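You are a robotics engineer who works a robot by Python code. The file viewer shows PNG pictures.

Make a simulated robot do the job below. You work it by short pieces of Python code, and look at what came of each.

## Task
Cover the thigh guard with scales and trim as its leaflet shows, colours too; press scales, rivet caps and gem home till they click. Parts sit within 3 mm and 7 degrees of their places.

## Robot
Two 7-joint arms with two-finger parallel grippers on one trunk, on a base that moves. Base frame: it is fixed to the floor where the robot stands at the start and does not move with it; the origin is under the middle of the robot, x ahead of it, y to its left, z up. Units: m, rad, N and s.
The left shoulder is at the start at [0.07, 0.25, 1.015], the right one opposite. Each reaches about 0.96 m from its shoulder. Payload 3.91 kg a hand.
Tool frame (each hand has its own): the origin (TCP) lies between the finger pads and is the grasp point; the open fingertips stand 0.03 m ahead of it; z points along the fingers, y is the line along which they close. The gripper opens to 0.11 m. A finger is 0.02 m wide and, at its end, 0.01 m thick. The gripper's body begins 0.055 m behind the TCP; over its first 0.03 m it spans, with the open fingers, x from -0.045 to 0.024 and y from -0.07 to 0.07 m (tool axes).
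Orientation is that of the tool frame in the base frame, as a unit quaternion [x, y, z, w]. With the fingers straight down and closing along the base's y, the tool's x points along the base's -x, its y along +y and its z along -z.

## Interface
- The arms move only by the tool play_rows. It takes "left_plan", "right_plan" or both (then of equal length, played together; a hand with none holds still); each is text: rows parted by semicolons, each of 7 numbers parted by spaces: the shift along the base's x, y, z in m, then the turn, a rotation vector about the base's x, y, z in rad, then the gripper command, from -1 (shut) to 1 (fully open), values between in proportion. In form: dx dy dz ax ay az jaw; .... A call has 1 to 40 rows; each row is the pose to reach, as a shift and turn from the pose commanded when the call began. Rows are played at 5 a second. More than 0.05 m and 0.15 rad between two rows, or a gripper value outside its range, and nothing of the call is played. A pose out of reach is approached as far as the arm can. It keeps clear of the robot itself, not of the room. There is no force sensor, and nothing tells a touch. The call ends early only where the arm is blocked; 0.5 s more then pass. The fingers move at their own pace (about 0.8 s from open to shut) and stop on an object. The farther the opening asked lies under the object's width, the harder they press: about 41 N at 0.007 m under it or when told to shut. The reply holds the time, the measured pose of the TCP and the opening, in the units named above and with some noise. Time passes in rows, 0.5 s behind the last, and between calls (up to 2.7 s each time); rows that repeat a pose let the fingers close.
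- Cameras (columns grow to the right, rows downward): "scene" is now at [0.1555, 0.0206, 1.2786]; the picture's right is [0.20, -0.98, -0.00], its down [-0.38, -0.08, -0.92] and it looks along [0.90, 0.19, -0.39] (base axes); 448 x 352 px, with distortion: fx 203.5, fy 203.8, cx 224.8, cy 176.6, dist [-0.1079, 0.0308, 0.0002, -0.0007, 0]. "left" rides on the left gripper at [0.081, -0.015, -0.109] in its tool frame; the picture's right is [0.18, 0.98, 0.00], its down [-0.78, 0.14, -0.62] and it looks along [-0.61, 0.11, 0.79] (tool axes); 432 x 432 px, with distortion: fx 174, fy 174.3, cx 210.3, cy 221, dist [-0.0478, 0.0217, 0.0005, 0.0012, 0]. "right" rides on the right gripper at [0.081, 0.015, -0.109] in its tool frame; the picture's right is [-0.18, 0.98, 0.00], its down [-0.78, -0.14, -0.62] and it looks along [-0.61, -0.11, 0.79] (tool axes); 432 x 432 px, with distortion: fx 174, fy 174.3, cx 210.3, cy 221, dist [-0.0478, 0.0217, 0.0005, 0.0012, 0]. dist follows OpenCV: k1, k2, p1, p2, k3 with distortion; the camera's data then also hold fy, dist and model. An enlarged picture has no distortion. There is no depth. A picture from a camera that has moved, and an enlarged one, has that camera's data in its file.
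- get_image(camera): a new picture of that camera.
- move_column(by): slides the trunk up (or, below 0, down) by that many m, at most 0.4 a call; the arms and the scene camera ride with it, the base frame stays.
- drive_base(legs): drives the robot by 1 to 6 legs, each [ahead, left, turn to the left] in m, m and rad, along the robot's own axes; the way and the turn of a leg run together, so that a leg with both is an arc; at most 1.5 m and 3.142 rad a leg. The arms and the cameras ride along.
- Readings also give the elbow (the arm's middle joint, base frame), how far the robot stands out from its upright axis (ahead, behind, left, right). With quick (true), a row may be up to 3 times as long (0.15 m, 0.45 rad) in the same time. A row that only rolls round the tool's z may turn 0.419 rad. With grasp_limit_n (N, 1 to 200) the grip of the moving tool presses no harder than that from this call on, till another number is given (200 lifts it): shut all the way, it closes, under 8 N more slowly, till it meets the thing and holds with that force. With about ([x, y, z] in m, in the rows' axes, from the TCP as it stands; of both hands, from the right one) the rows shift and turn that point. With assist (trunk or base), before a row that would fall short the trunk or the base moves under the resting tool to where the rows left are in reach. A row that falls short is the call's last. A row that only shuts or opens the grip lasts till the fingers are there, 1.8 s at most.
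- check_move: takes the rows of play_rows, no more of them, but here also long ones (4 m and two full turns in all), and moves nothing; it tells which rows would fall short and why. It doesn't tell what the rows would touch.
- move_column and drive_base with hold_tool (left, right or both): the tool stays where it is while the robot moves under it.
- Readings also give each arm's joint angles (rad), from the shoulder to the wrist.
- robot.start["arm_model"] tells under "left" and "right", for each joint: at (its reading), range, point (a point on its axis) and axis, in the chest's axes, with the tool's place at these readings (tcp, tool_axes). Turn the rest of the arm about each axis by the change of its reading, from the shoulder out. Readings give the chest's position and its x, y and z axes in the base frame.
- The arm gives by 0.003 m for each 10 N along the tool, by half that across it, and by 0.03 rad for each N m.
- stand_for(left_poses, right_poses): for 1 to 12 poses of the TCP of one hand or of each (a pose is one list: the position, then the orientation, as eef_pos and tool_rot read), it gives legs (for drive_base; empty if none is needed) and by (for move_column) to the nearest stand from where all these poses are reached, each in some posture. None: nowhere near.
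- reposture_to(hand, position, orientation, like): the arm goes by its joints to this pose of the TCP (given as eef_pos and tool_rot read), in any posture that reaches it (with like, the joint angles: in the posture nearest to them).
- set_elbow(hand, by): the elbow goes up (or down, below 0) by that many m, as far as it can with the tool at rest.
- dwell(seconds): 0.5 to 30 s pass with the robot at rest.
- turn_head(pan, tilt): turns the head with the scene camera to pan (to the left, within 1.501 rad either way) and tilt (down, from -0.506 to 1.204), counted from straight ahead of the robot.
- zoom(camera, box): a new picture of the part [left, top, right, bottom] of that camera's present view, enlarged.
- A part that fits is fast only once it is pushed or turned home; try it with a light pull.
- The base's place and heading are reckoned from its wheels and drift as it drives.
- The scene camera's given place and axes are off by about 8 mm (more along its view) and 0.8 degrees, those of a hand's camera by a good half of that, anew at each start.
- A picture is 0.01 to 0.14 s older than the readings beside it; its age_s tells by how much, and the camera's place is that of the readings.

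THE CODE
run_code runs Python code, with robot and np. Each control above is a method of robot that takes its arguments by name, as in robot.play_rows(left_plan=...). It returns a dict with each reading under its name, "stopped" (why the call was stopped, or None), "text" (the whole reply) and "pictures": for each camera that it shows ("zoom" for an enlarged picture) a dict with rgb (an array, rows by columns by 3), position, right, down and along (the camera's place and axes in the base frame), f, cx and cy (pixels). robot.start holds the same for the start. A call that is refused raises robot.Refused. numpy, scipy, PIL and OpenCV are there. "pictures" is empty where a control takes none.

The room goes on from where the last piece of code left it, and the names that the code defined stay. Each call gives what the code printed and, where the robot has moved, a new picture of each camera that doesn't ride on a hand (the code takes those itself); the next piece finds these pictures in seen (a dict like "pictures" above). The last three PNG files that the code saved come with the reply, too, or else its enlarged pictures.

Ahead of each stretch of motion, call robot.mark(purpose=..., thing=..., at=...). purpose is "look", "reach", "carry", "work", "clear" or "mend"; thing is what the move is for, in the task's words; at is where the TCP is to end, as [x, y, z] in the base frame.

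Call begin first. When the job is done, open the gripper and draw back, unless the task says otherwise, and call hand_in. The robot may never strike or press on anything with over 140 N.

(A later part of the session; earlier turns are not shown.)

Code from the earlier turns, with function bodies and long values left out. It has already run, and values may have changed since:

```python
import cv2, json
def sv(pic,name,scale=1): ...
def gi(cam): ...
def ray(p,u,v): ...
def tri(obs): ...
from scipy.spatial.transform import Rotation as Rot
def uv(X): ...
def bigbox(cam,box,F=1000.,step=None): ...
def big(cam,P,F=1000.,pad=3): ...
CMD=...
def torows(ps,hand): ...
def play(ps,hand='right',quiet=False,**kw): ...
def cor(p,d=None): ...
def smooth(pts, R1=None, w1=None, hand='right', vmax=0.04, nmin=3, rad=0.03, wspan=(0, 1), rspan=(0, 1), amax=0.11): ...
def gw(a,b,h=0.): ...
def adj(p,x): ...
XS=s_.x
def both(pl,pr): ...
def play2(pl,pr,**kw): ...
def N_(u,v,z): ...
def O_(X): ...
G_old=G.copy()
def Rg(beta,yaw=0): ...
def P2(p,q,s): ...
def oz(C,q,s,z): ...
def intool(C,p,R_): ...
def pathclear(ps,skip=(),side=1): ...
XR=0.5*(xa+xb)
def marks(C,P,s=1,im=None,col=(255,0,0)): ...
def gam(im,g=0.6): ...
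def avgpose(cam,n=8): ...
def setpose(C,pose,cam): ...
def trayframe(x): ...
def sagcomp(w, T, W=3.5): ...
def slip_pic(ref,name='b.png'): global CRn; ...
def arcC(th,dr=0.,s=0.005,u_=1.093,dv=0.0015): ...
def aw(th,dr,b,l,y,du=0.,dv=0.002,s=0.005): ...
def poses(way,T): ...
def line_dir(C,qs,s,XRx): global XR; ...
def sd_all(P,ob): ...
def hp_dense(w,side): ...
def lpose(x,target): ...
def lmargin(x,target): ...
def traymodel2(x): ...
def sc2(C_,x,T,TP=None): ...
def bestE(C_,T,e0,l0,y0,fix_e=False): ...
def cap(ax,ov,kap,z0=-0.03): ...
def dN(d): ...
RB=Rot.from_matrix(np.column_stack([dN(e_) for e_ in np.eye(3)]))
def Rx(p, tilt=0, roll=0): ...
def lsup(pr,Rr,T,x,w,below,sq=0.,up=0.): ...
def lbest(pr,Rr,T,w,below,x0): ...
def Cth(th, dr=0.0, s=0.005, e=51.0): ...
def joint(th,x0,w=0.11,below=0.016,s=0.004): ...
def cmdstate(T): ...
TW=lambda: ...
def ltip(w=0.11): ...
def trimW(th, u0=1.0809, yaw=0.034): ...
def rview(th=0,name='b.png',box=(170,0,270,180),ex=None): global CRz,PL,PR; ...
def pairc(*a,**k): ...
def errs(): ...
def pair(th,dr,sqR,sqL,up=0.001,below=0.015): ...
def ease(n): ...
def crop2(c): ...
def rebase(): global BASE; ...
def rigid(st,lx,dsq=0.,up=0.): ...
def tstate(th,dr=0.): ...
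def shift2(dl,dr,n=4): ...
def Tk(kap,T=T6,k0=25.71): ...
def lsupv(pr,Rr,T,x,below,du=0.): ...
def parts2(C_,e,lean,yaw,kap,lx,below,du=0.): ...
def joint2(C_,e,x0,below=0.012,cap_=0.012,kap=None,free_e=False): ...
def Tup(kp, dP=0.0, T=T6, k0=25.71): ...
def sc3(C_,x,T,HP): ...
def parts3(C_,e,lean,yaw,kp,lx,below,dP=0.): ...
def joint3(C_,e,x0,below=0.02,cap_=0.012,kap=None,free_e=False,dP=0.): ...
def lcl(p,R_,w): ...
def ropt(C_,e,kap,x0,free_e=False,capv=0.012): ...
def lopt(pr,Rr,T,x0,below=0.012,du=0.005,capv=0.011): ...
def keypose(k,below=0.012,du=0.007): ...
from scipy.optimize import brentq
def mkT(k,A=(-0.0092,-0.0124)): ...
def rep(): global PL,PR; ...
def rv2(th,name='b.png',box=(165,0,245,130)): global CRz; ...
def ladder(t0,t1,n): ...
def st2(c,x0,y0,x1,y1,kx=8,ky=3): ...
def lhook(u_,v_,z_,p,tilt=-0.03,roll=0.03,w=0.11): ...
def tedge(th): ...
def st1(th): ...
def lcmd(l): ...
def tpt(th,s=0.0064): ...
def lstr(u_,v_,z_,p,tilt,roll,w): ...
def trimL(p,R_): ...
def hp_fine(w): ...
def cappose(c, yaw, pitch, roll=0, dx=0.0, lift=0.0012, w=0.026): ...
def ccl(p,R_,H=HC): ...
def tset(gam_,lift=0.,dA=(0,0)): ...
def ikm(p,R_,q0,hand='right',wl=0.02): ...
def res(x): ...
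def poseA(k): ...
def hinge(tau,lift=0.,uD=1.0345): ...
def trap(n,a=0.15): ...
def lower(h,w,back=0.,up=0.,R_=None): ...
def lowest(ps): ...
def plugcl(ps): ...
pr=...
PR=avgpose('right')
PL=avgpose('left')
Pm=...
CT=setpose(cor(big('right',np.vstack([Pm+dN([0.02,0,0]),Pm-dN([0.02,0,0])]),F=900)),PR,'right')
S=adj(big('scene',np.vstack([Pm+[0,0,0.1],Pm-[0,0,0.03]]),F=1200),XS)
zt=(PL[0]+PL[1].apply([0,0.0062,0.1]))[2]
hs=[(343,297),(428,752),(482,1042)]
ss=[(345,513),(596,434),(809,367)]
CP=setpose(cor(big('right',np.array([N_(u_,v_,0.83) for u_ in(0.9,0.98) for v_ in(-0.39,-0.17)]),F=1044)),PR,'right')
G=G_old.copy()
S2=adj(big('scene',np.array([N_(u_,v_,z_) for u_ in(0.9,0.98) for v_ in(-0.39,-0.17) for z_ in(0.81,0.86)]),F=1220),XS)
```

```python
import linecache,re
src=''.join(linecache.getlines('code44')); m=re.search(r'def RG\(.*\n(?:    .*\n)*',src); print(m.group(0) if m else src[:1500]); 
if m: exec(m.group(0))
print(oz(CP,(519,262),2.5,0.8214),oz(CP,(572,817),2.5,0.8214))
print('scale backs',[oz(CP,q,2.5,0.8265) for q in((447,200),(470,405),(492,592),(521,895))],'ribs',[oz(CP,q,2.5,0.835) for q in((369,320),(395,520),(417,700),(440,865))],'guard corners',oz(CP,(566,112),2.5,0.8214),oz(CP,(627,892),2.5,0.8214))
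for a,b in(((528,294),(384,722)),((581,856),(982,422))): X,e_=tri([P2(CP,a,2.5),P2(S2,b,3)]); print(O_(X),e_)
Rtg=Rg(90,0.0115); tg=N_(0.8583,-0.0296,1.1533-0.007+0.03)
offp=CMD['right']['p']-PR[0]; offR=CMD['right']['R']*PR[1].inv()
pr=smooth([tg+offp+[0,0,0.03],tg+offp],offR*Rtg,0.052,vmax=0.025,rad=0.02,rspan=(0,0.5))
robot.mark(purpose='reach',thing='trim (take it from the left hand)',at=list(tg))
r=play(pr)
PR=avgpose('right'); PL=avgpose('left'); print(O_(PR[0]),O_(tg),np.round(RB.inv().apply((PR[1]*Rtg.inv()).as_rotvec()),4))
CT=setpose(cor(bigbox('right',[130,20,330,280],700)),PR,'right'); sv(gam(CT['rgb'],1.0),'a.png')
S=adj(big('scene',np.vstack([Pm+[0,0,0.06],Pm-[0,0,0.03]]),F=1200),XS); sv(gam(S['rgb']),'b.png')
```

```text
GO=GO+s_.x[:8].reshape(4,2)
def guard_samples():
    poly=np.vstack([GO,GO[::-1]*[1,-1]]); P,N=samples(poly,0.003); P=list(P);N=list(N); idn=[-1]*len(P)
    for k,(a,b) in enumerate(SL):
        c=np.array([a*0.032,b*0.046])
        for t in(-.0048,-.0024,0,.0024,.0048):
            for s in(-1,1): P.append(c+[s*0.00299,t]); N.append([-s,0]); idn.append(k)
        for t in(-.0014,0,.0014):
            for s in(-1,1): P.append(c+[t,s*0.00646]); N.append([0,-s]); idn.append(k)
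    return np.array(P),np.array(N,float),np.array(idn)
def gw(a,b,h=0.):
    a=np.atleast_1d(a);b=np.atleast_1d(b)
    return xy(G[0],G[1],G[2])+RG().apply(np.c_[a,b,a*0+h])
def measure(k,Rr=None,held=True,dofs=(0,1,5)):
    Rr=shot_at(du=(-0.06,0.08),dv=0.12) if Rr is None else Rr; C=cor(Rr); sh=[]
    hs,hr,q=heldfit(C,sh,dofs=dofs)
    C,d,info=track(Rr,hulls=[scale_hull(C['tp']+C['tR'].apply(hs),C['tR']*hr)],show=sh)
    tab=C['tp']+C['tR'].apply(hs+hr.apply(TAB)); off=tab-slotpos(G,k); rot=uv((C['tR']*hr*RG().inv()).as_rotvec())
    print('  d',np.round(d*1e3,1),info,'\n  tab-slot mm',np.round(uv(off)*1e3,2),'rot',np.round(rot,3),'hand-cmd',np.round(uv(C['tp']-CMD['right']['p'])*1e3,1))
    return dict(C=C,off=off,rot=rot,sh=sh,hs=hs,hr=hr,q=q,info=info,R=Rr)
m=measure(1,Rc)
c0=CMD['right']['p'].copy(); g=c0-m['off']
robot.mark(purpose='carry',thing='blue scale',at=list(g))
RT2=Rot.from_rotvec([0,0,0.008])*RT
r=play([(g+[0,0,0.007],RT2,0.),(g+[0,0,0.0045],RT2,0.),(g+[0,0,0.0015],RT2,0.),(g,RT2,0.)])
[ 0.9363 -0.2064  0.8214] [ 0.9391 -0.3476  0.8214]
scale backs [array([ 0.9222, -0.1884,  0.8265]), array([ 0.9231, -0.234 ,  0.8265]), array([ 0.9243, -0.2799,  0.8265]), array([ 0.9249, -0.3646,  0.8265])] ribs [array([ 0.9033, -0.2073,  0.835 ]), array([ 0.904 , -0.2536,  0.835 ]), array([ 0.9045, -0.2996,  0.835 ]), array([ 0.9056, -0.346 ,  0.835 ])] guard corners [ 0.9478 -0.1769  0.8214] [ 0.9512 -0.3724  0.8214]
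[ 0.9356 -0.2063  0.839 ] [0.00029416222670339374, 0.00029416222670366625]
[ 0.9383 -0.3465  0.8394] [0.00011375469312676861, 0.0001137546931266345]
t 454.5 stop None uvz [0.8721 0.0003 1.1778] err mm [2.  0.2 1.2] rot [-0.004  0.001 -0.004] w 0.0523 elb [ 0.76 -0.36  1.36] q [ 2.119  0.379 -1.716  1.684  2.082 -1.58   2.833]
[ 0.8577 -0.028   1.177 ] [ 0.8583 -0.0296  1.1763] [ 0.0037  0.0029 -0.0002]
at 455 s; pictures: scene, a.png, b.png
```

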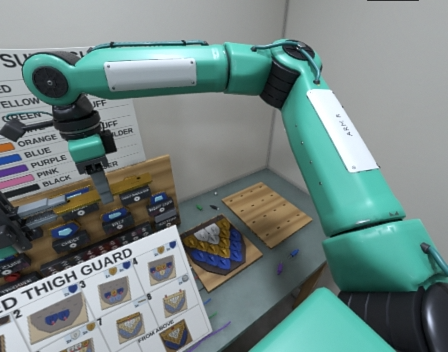

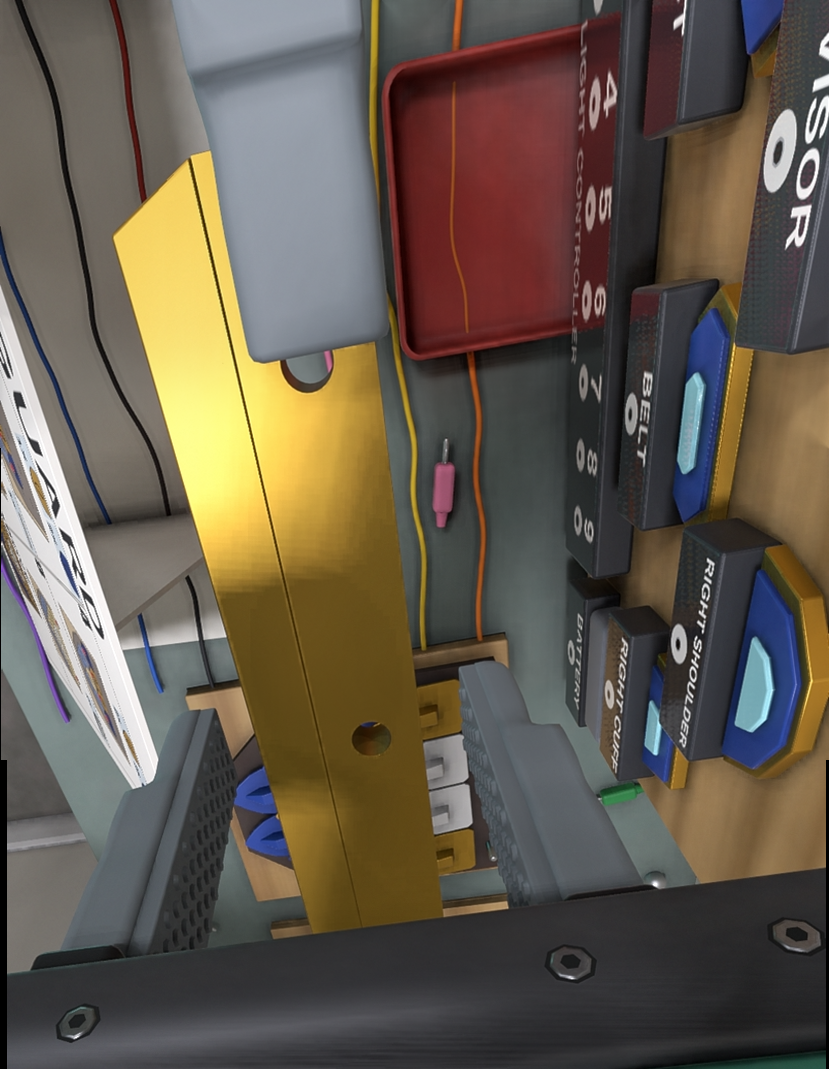

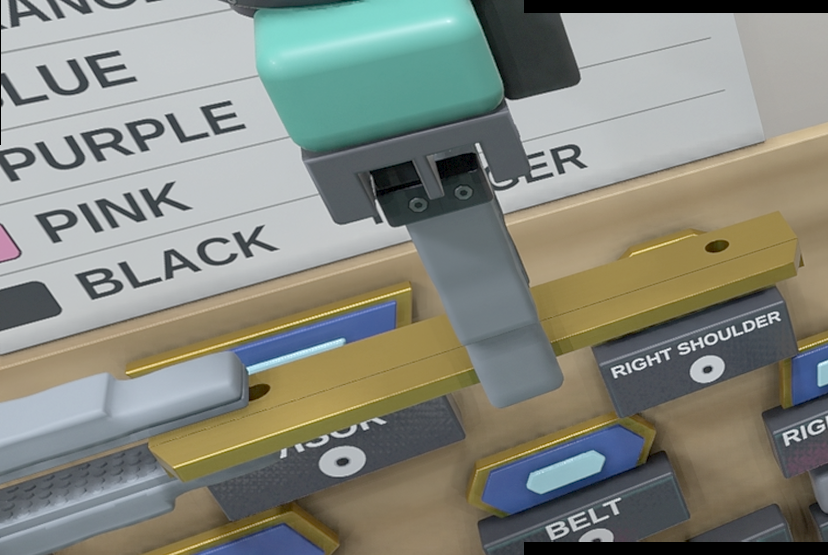

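```python
Pf=np.array([PR[0]+PR[1].apply([x,-(0.0262+y),0.03]) for x in(-.01,.01) for y in(0,0.0095)]); Pt=np.array([N_(0.8393,0.0602,1.1533),N_(0.842,-0.12,1.1533),N_(0.842,-0.12,1.1473),N_(0.8657,-0.0993,1.1533),N_(0.8642,0.0398,1.1533)])
m=marks(S,np.vstack([Pf,Pt]),2,cv2.resize(gam(S['rgb']),None,fx=2,fy=2,interpolation=cv2.INTER_CUBIC)); sv(m[350:1000,250:1656],'b.png')
Ht=intool(CT,*PR)
def ontool(Ht,q,s,z): o,d=ray(*P2(Ht,q,s)); return o+d*(z-o[2])/d[2]
for z in(0.022,0.0237,0.025): print(z,[np.round(ontool(Ht,q,1,z)*1e3,1) for q in((371,739),(113,237),(190,156),(375,345),(442,915),(315,930))])
```

```text
0.022 [array([ 0.2,  6.2, 22. ]), array([ 89.2, -17.9,  22. ]), array([95.4, -4.5, 22. ]), array([69.9, 17.2, 22. ]), array([-56.4,  16.8,  22. ]), array([-55.8, -17.4,  22. ])]
0.0237 [array([-0.8,  6.2, 23.7]), array([ 89.4, -18.3,  23.7]), array([95.6, -4.7, 23.7]), array([69.7, 17.3, 23.7]), array([-58.2,  16.8,  23.7]), array([-57.6, -17.8,  23.7])]
0.025 [array([-1.6,  6.1, 25. ]), array([ 89.5, -18.6,  25. ]), array([95.7, -4.9, 25. ]), array([69.6, 17.4, 25. ]), array([-59.5,  16.9,  25. ]), array([-58.9, -18. ,  25. ])]
at 455 s; pictures: b.png
```

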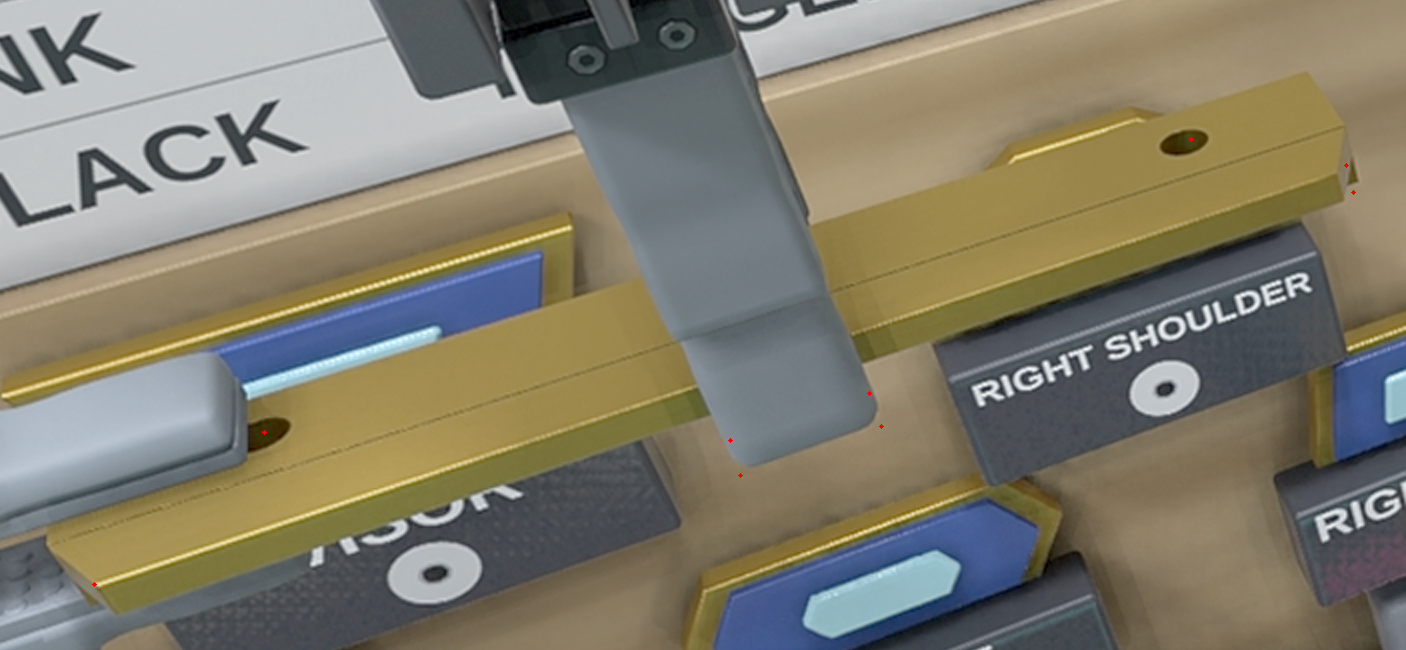

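```python
c=CMD['right']; p1=c['p']+dN([-0.0005,0,-0.0015])
r=play([(p1,c['R'],0.044),(p1,c['R'],0.0)],grasp_limit_n=25)
r=play([(p1,c['R'],0.0)]) if r['right_grip_width']>0.037 else r
print(r['right_grip_width'])
CT=setpose(cor(bigbox('right',[130,20,330,280],700)),avgpose('right'),'right'); sv(gam(CT['rgb'],1.0),'a.png')
```

```text
t 455.6 stop None uvz [0.8731 0.0008 1.1752] err mm [3.5 0.8 0.1] rot [-0.005  0.006 -0.001] w 0.0349 elb [ 0.76 -0.36  1.35] q [ 2.115  0.379 -1.716  1.686  2.082 -1.578  2.834]
0.0349
at 456 s; pictures: scene, a.png
```

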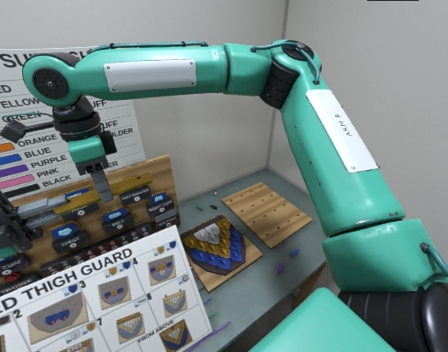

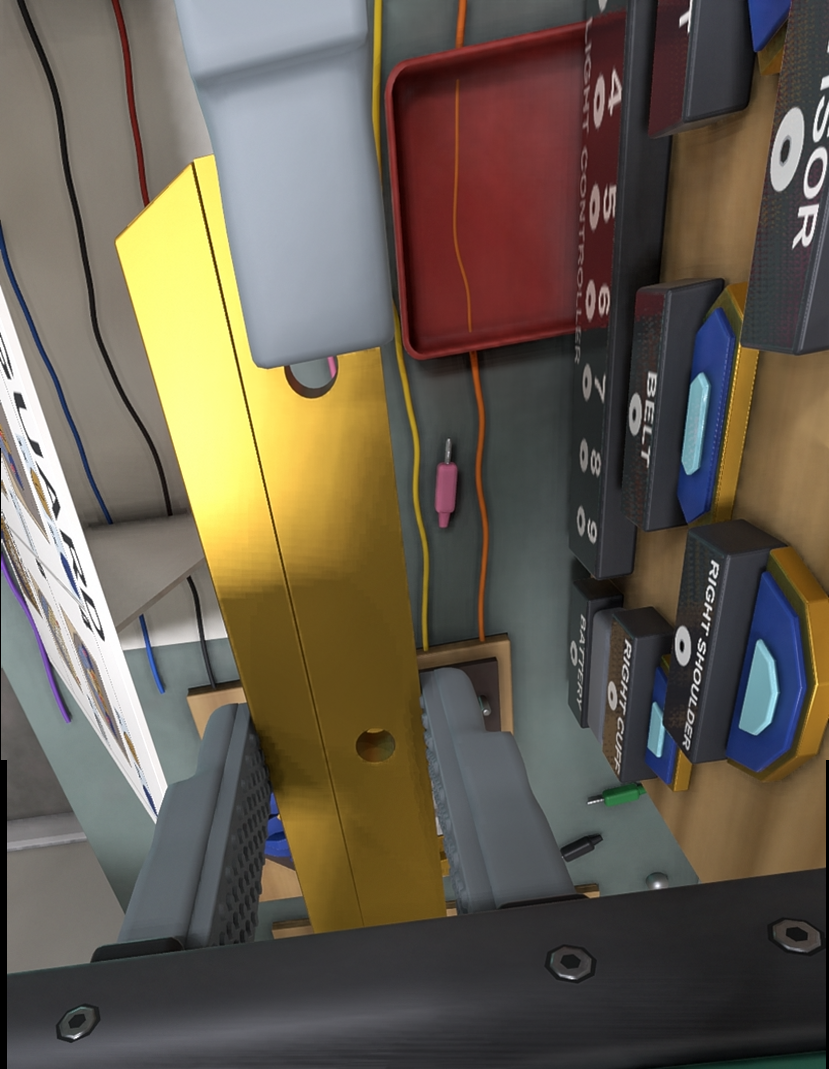

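```python
cl_=CMD['left']; robot.mark(purpose='clear',thing='trim (left hand lets go)',at=list(N_(0.76,0.38,1.17)))
r=play([(cl_['p'],cl_['R'],0.04)],'left')
POST=np.array([[0.9356,-0.2063],[0.9383,-0.3465]]); Rtg=Rg(90,0.0193); tg=N_(0.9305,-0.2764,0.892)
offp=dN([-0.002,0.001,0.0005]); offR=Rot.from_rotvec(dN([0.004,-0.003,0.003]))
pl=smooth([cl_['p']+dN([0,0.07,0]),N_(0.76,0.38,1.17)],None,0.04,hand='left',vmax=0.04,rad=0.04)
c=CMD['right']; pr=smooth([c['p']+dN([0.003,-0.06,0]),N_(0.905,-0.25,1.07),tg+offp+[0,0,0.05],tg+offp],offR*Rtg,0.0,vmax=0.04,rad=0.06)
pl,pr=both(pl,pr); t_=robot.check_move(left_plan=torows(pl,'left'),right_plan=torows(pr,'right'))['text']; print(len(pl),t_,pathclear(pr))
if 'every' in t_:
    robot.mark(purpose='carry',thing='trim',at=list(tg)); r=play2(pl,pr)
    PR=avgpose('right'); print(O_(PR[0]),O_(tg),np.round(RB.inv().apply((PR[1]*Rtg.inv()).as_rotvec()),4))
    CT=setpose(cor(bigbox('right',[130,20,330,280],800)),PR,'right'); sv(gam(CT['rgb'],1.0),'a.png')
    S=adj(big('scene',np.array([N_(u_,v_,z_) for u_ in(0.9,0.96) for v_ in(-0.39,-0.17) for z_ in(0.81,0.88)]),F=1220),XS); sv(cv2.resize(gam(S['rgb'],0.9),None,fx=3,fy=3,interpolation=cv2.INTER_CUBIC),'b.png')
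```

```text
t 457.0 stop None uvz [0.8752 0.0997 1.1496] err mm [-0.3  1.6 -0.4] rot [ 0.006 -0.005 -0.   ] w 0.0404 elb [0.64 0.55 1.02] q [ 0.991  0.808 -0.845  1.969  2.358 -0.723 -2.515]
18 every row is in reach (('body/board', 0.0428408580025379), 17)
t 461.0 stop None uvz [0.7601 0.4035 1.1693] err mm [ 1.9 -0.1 -0.7] rot [ 0.006 -0.005 -0.   ] w 0.0404 elb [0.47 0.58 0.93] q [ 0.269  0.894  0.374  1.902  2.515 -1.543 -2.388]
t 461.0 stop None uvz [ 0.9545 -0.2431  0.893 ] err mm [1.7 1.4 0.5] rot [-0.005  0.004 -0.007] w 0.0349 elb [ 0.72 -0.51  1.2 ] q [ 1.73   0.836 -1.979  1.737  1.63  -1.265  2.431]
[0.653, 0.29, 0.643, 0.617]
[ 0.9291 -0.2765  0.8914] [ 0.9305 -0.2764  0.892 ] [-0.0012  0.0006 -0.0086]
at 461 s; pictures: scene, a.png, b.png
```

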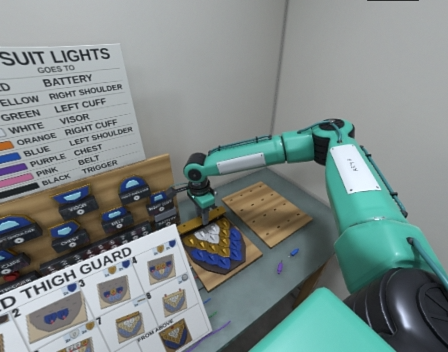

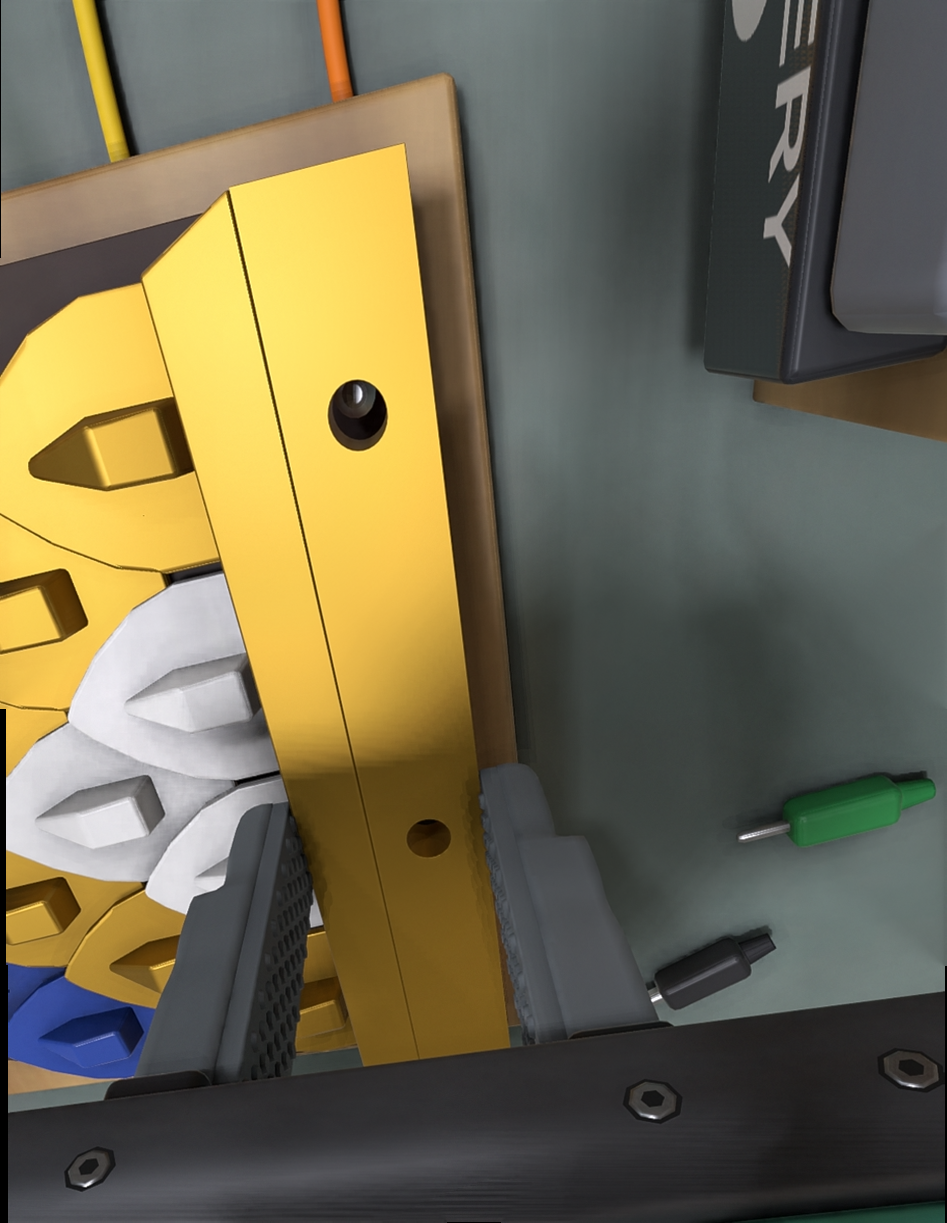

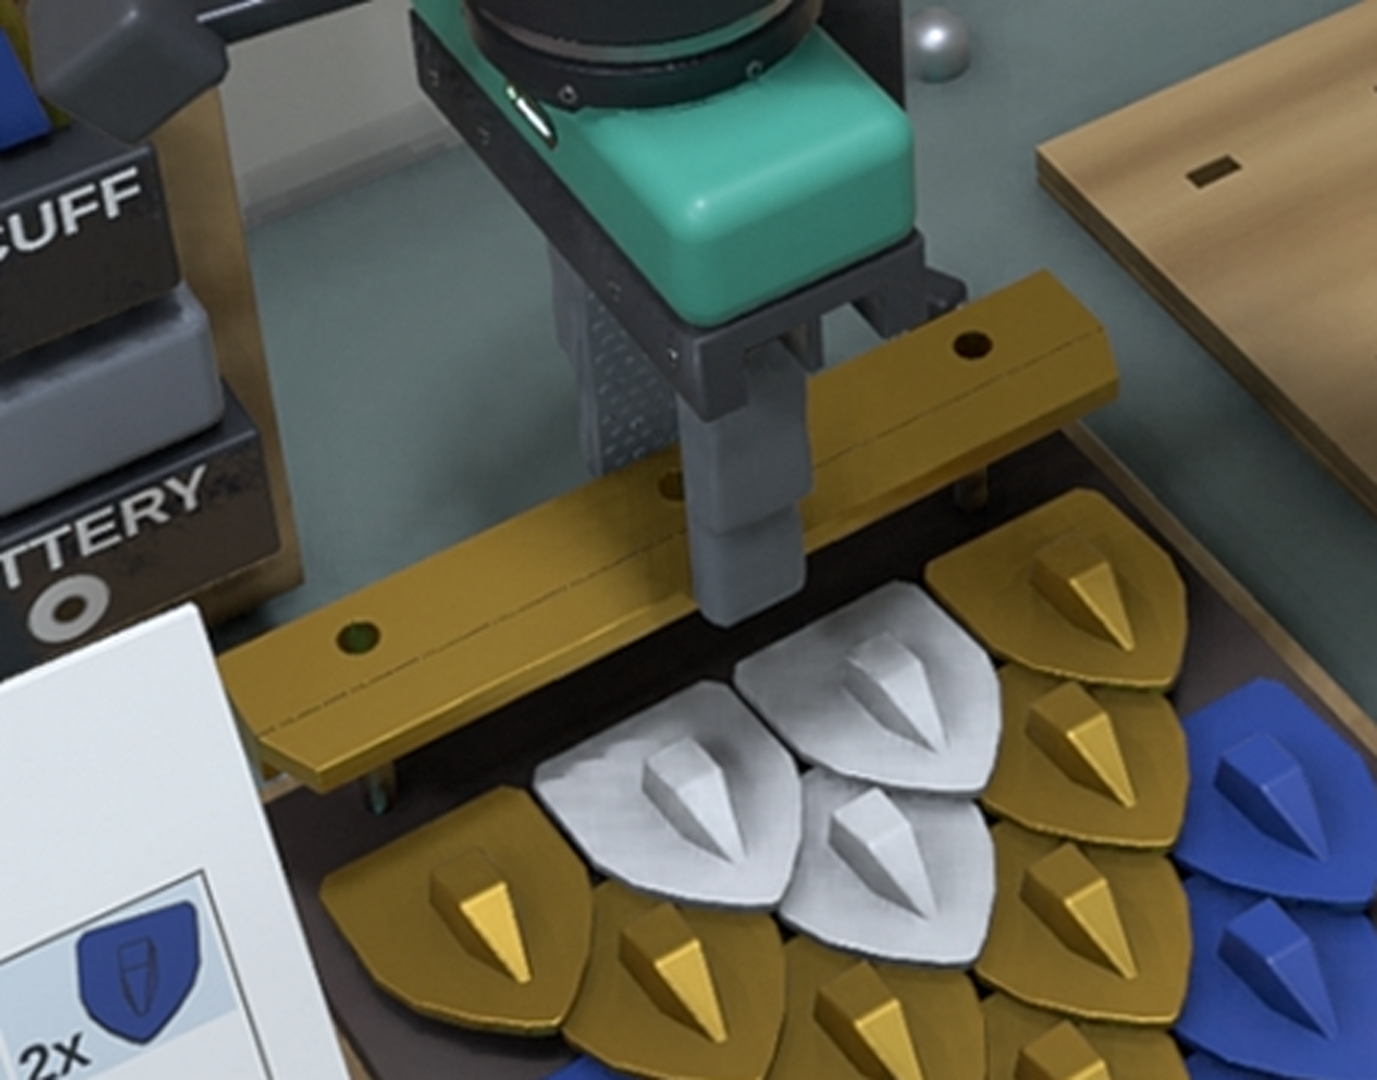

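```python
Ht=intool(CT,*PR)
zt=brentq(lambda z:np.linalg.norm(ontool(Ht,(358,415),1,z)-ontool(Ht,(429,838),1,z))-0.0698,0.01,0.035); print('top face at tool z',zt)
hn=ontool(Ht,(358,415),1,zt); hm=ontool(Ht,(429,838),1,zt); e0=ontool(Ht,(405,143),1,zt); e1=ontool(Ht,(509,1046),1,zt); print(np.round(hn*1e3,2),np.round(hm*1e3,2),'edge slope',(e0[1]-e1[1])/(e0[0]-e1[0]))
W=lambda a:O_(PR[0]+PR[1].apply(a)); print('holes',W(hn),W(hm),W(2*hm-hn),'edge yaw',(W(e1)[0]-W(e0)[0])/(W(e0)[1]-W(e1)[1]))
print('post',[oz(CT,(355,393),1,z) for z in(0.838,0.840)])
a,b=oz(CT,(455,85),1,0.812),oz(CT,(517,755),1,0.812); print(a,b,'board yaw',(b[0]-a[0])/(a[1]-b[1]))
a,b=oz(CP,(607,40),2.5,0.812),oz(CP,(635,425),2.5,0.812); print(a,b,'board yaw',(b[0]-a[0])/(a[1]-b[1]))
for q,qs in(((358,415),(358,637)),((429,838),(676,486))): X,e_=tri([P2(CT,q,1),P2(S,qs,3)]); print(O_(X),e_)
zt_w=W(hn)[2]; print('scene holes',oz(S,(358,637),3,zt_w),oz(S,(973,345),3,zt_w),'post bases',oz(S,(379,803),3,0.8214),oz(S,(972,503),3,0.8214))
```

```text
top face at tool z 0.025820389011612217
[68.99  7.15 25.82] [-0.81  7.13 25.82] edge slope 0.0029030835939470112
holes [ 0.9355 -0.2074  0.8655] [ 0.9363 -0.2772  0.8655] [ 0.937  -0.347   0.8656] edge yaw 0.007776323590023706
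post [array([ 0.9346, -0.2064,  0.838 ]), array([ 0.9347, -0.2063,  0.84  ])]
[ 0.9576 -0.17    0.812 ] [ 0.9597 -0.2887  0.812 ] board yaw 0.01840389789273457
[ 0.9582 -0.1674  0.812 ] [ 0.9601 -0.2525  0.812 ] board yaw 0.02268894998955119
[ 0.9356 -0.2071  0.8661] [0.00033083067162463156, 0.0003308306716246763]
[ 0.9362 -0.2761  0.8665] [0.0005161844293694997, 0.0005161844293693467]
scene holes [ 0.9362 -0.2069  0.8655] [ 0.9374 -0.3466  0.8655] post bases [ 0.9336 -0.2051  0.8214] [ 0.9357 -0.3447  0.8214]
at 461 s; pictures: none, as the robot has not moved
```

```python
c=CMD['right']; g=c['p']+dN([-0.0002,0.001,-0.012]); Rn=Rot.from_rotvec([0,0,0.009])*c['R']
robot.mark(purpose='carry',thing='trim',at=list(g))
r=play(smooth([g],Rn,nmin=4))
PR=avgpose('right'); CT=setpose(cor(bigbox('right',[130,20,330,280],800)),PR,'right'); sv(np.hstack([gam(CT['rgb'][:900,250:620],1.0),cv2.resize(gam(CT['rgb'][340:490,290:430],0.8),None,fx=6,fy=6,interpolation=cv2.INTER_CUBIC)]),'a.png')
print(O_(PR[0]),W(hn),W(2*hm-hn))
S=adj(big('scene',np.array([N_(u_,v_,z_) for u_ in(0.9,0.96) for v_ in(-0.39,-0.17) for z_ in(0.81,0.88)]),F=1220),XS); sv(cv2.resize(gam(S['rgb'],0.7),None,fx=3,fy=3,interpolation=cv2.INTER_CUBIC),'b.png')
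```

```text
t 462.0 stop None uvz [ 0.9532 -0.2433  0.8805] err mm [0.6 0.2 0. ] rot [-0.008  0.005 -0.009] w 0.0349 elb [ 0.72 -0.51  1.19] q [ 1.707  0.826 -1.991  1.726  1.614 -1.241  2.428]
[ 0.9291 -0.2746  0.8808] [ 0.9348 -0.2056  0.8547] [ 0.9375 -0.3452  0.8551]
at 462 s; pictures: scene, a.png, b.png
```

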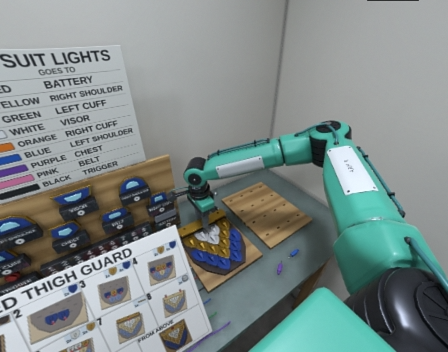

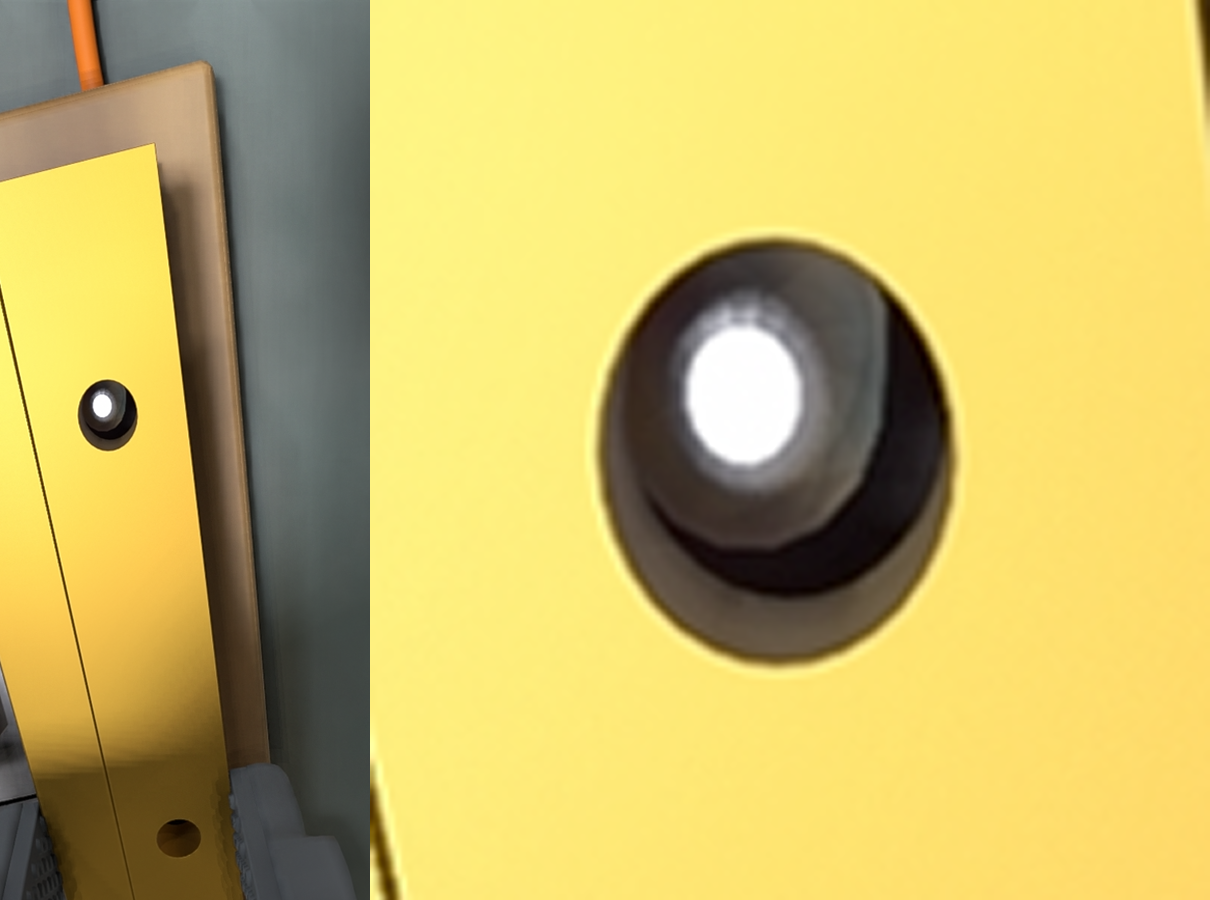

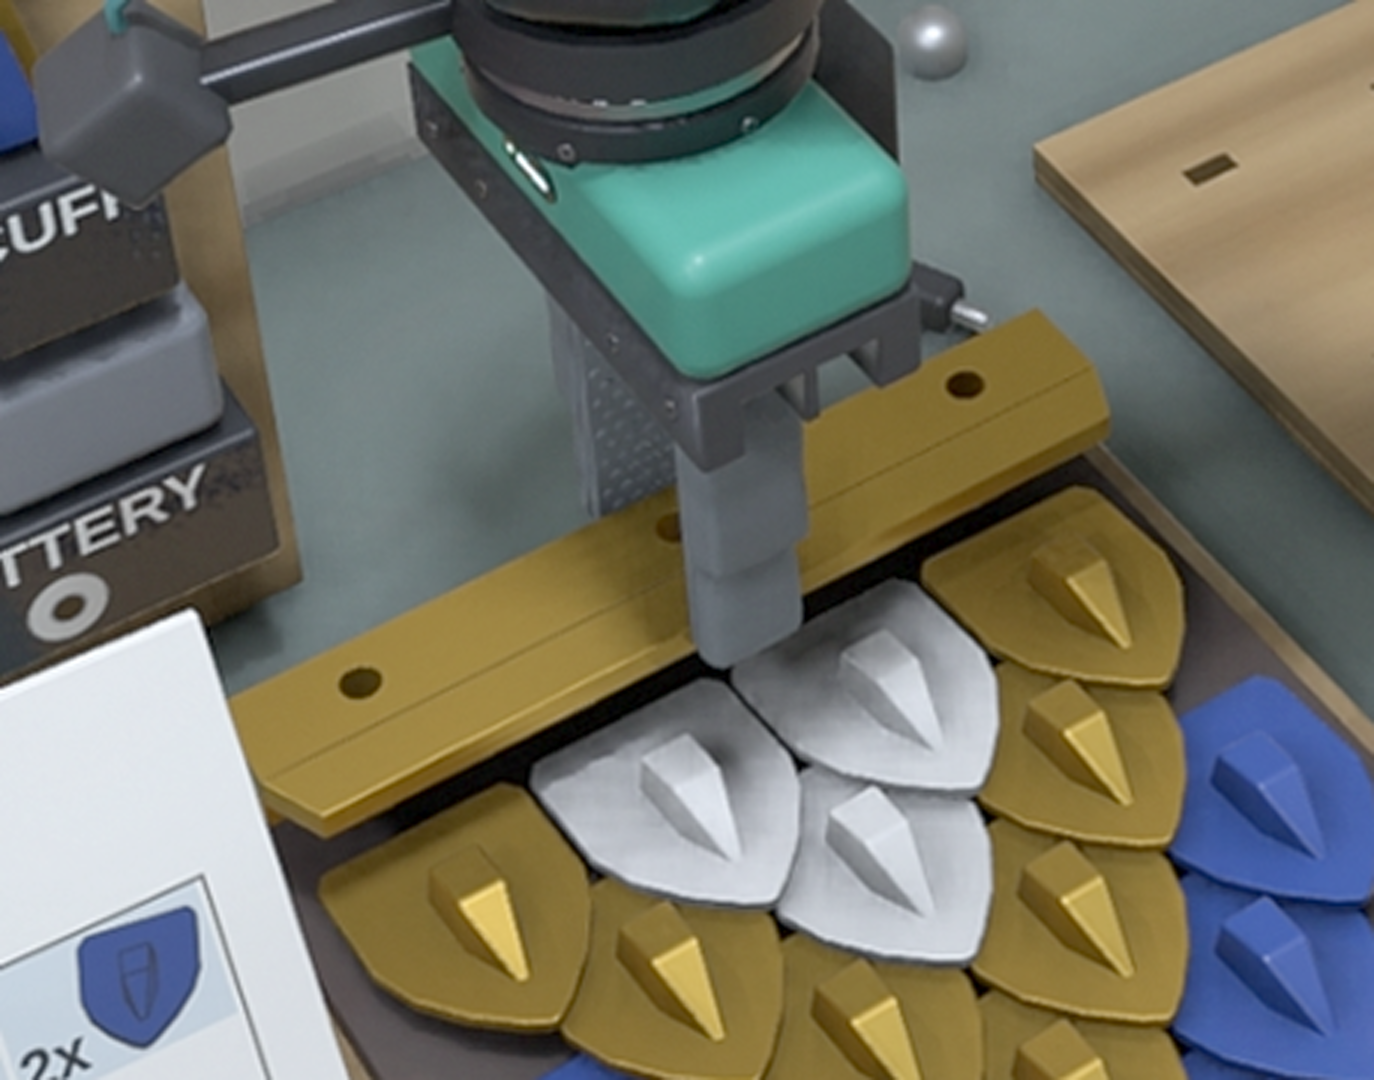

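```python
a=gi('right'); sv(a,'a.png',2)
s=gi('scene'); sv(s,'b.png',2)
sv(CT,'c.png',1); print(CT['rgb'].shape)
```

```text
(1223, 947, 3)
at 462 s; pictures: a.png, b.png, c.png
```

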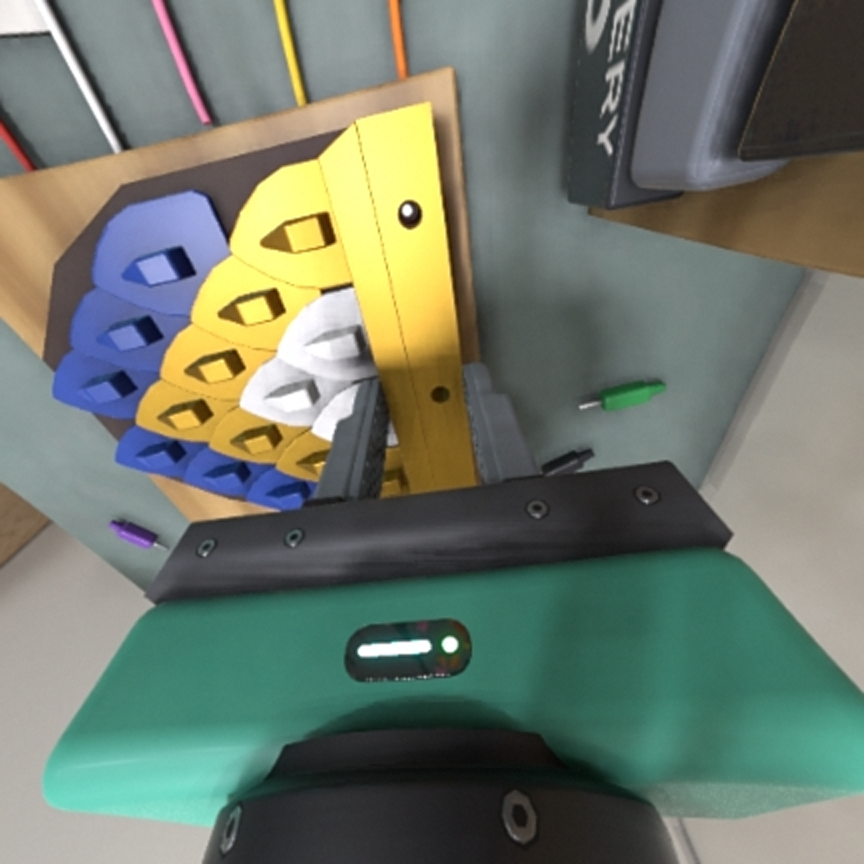

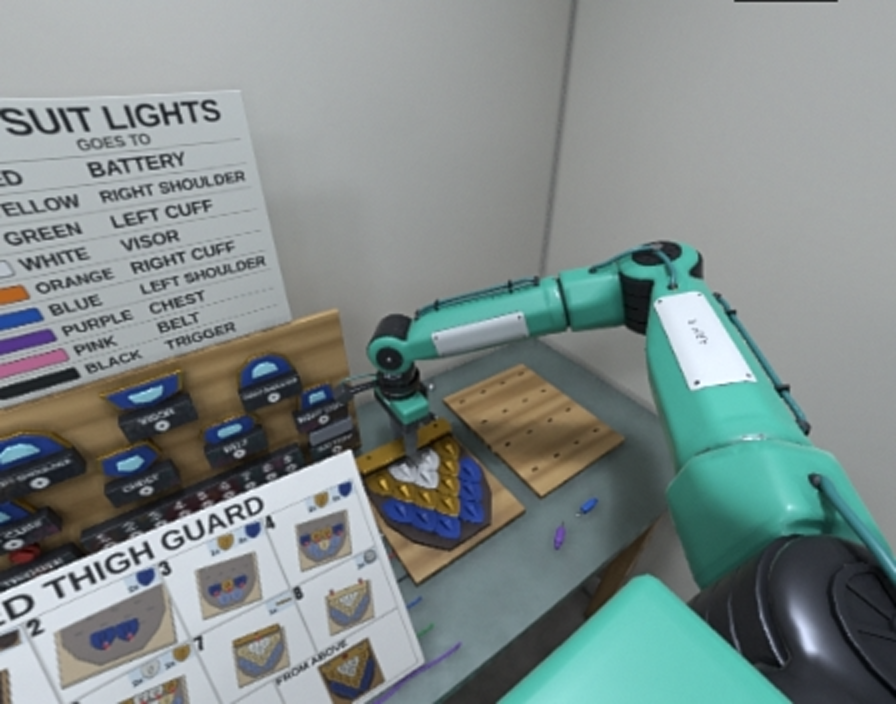

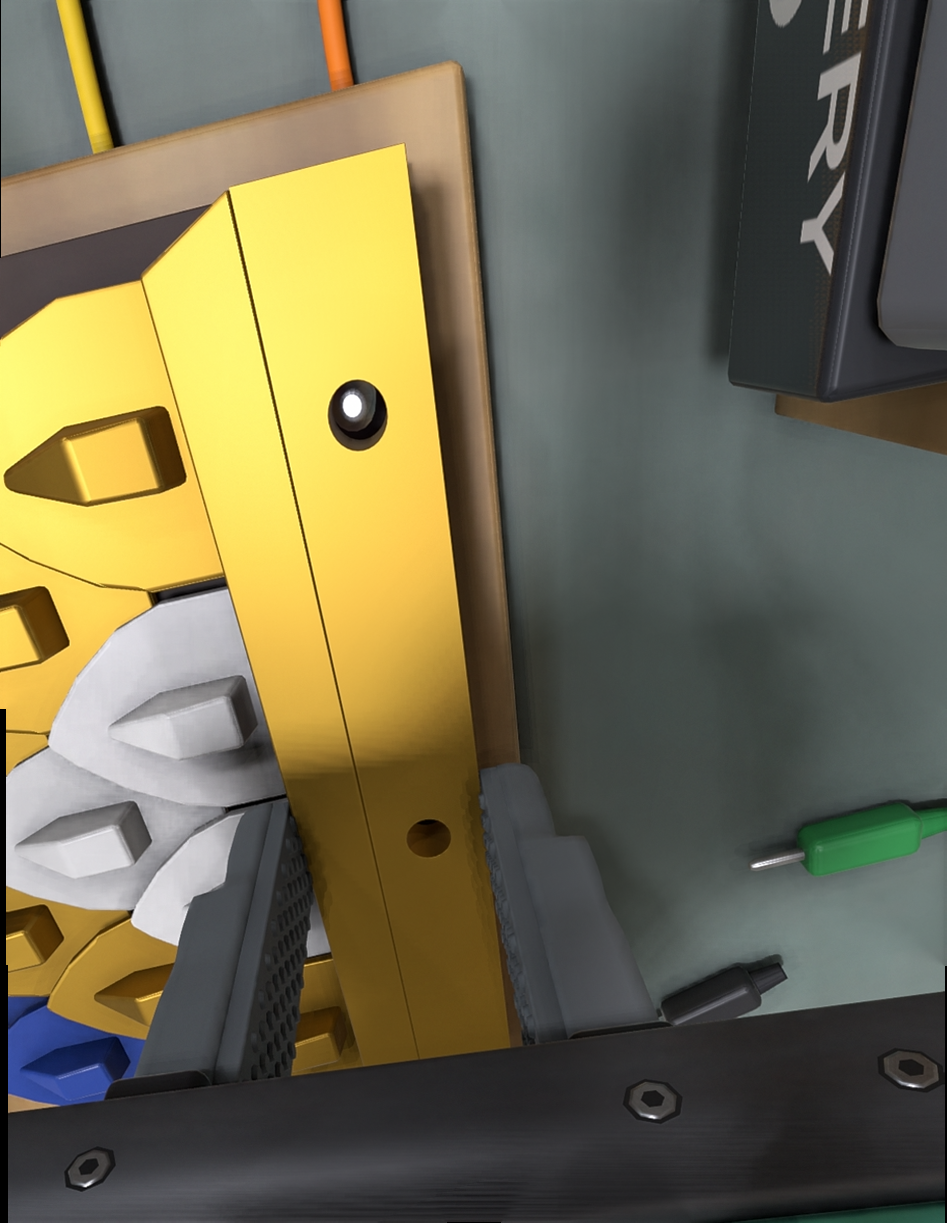

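```python
c=CMD['right']; print(O_(c['p']))
tgt=c['p']+dN((-0.0004,0,-0.011))
robot.mark(purpose='carry',thing='trim',at=list(c['p']+dN((-0.0004,0,-0.0205))))
r=play(smooth([c['p']+dN((-0.0004,0,-0.002)),tgt],vmax=0.003,rad=0.002))
CT2=bigbox('right',[120,30,300,260],800.); sv(CT2,'a.png')
PR2=avgpose('right'); print(O_(PR2[0]), (PR2[1]*PR[1].inv()).as_rotvec())
```

```text
[ 0.9283 -0.2744  0.8805]
t 463.6 stop None uvz [ 0.9536 -0.243   0.87  ] err mm [1.5 0.6 0.5] rot [-0.001  0.005 -0.006] w 0.0349 elb [ 0.72 -0.51  1.19] q [ 1.688  0.827 -1.995  1.723  1.6   -1.223  2.426]
[ 0.9287 -0.2749  0.8702] [ 0.0049 -0.001   0.0049]
at 464 s; pictures: scene, a.png
```

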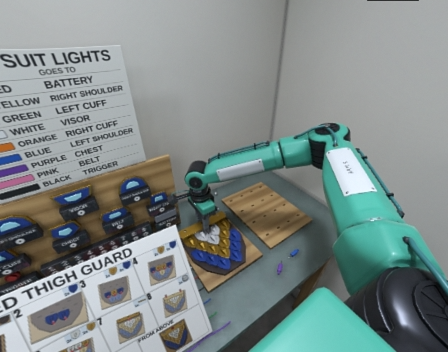

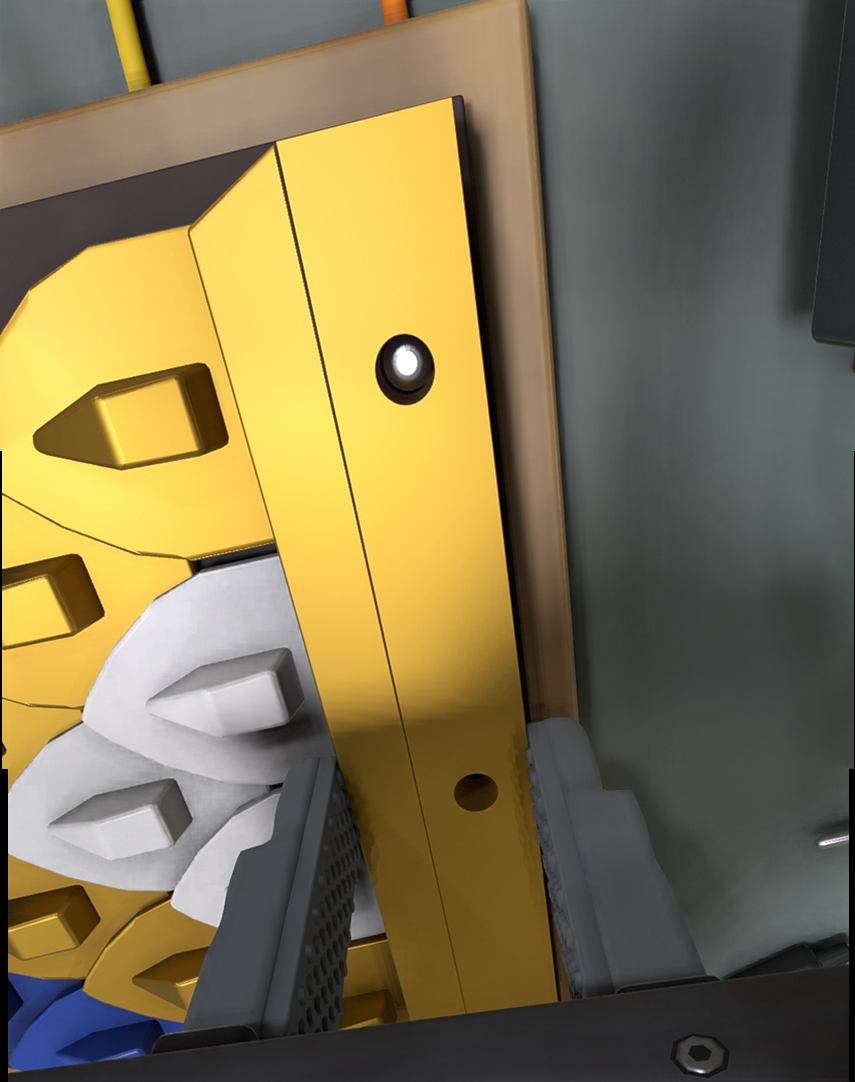

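```python
c=CMD['right']
r=play(smooth([c['p']+dN((0,0,-0.011))],vmax=0.004))
CT3=bigbox('right',[120,30,300,260],800.); sv(CT3,'a.png')
PR3=avgpose('right'); print(O_(PR3[0]), (PR3[1]*PR[1].inv()).as_rotvec(), O_(CMD['right']['p']))
```

```text
t 464.9 stop None uvz [ 0.9538 -0.2436  0.8616] err mm [ 1.7 -0.1  3.1] rot [-0.007  0.003 -0.006] w 0.0349 elb [ 0.72 -0.51  1.18] q [ 1.672  0.82  -1.997  1.716  1.588 -1.213  2.429]
[ 0.9291 -0.275   0.8619] [ 0.0009 -0.0053 -0.0001] [ 0.9279 -0.2744  0.8585]
at 465 s; pictures: scene, a.png
```

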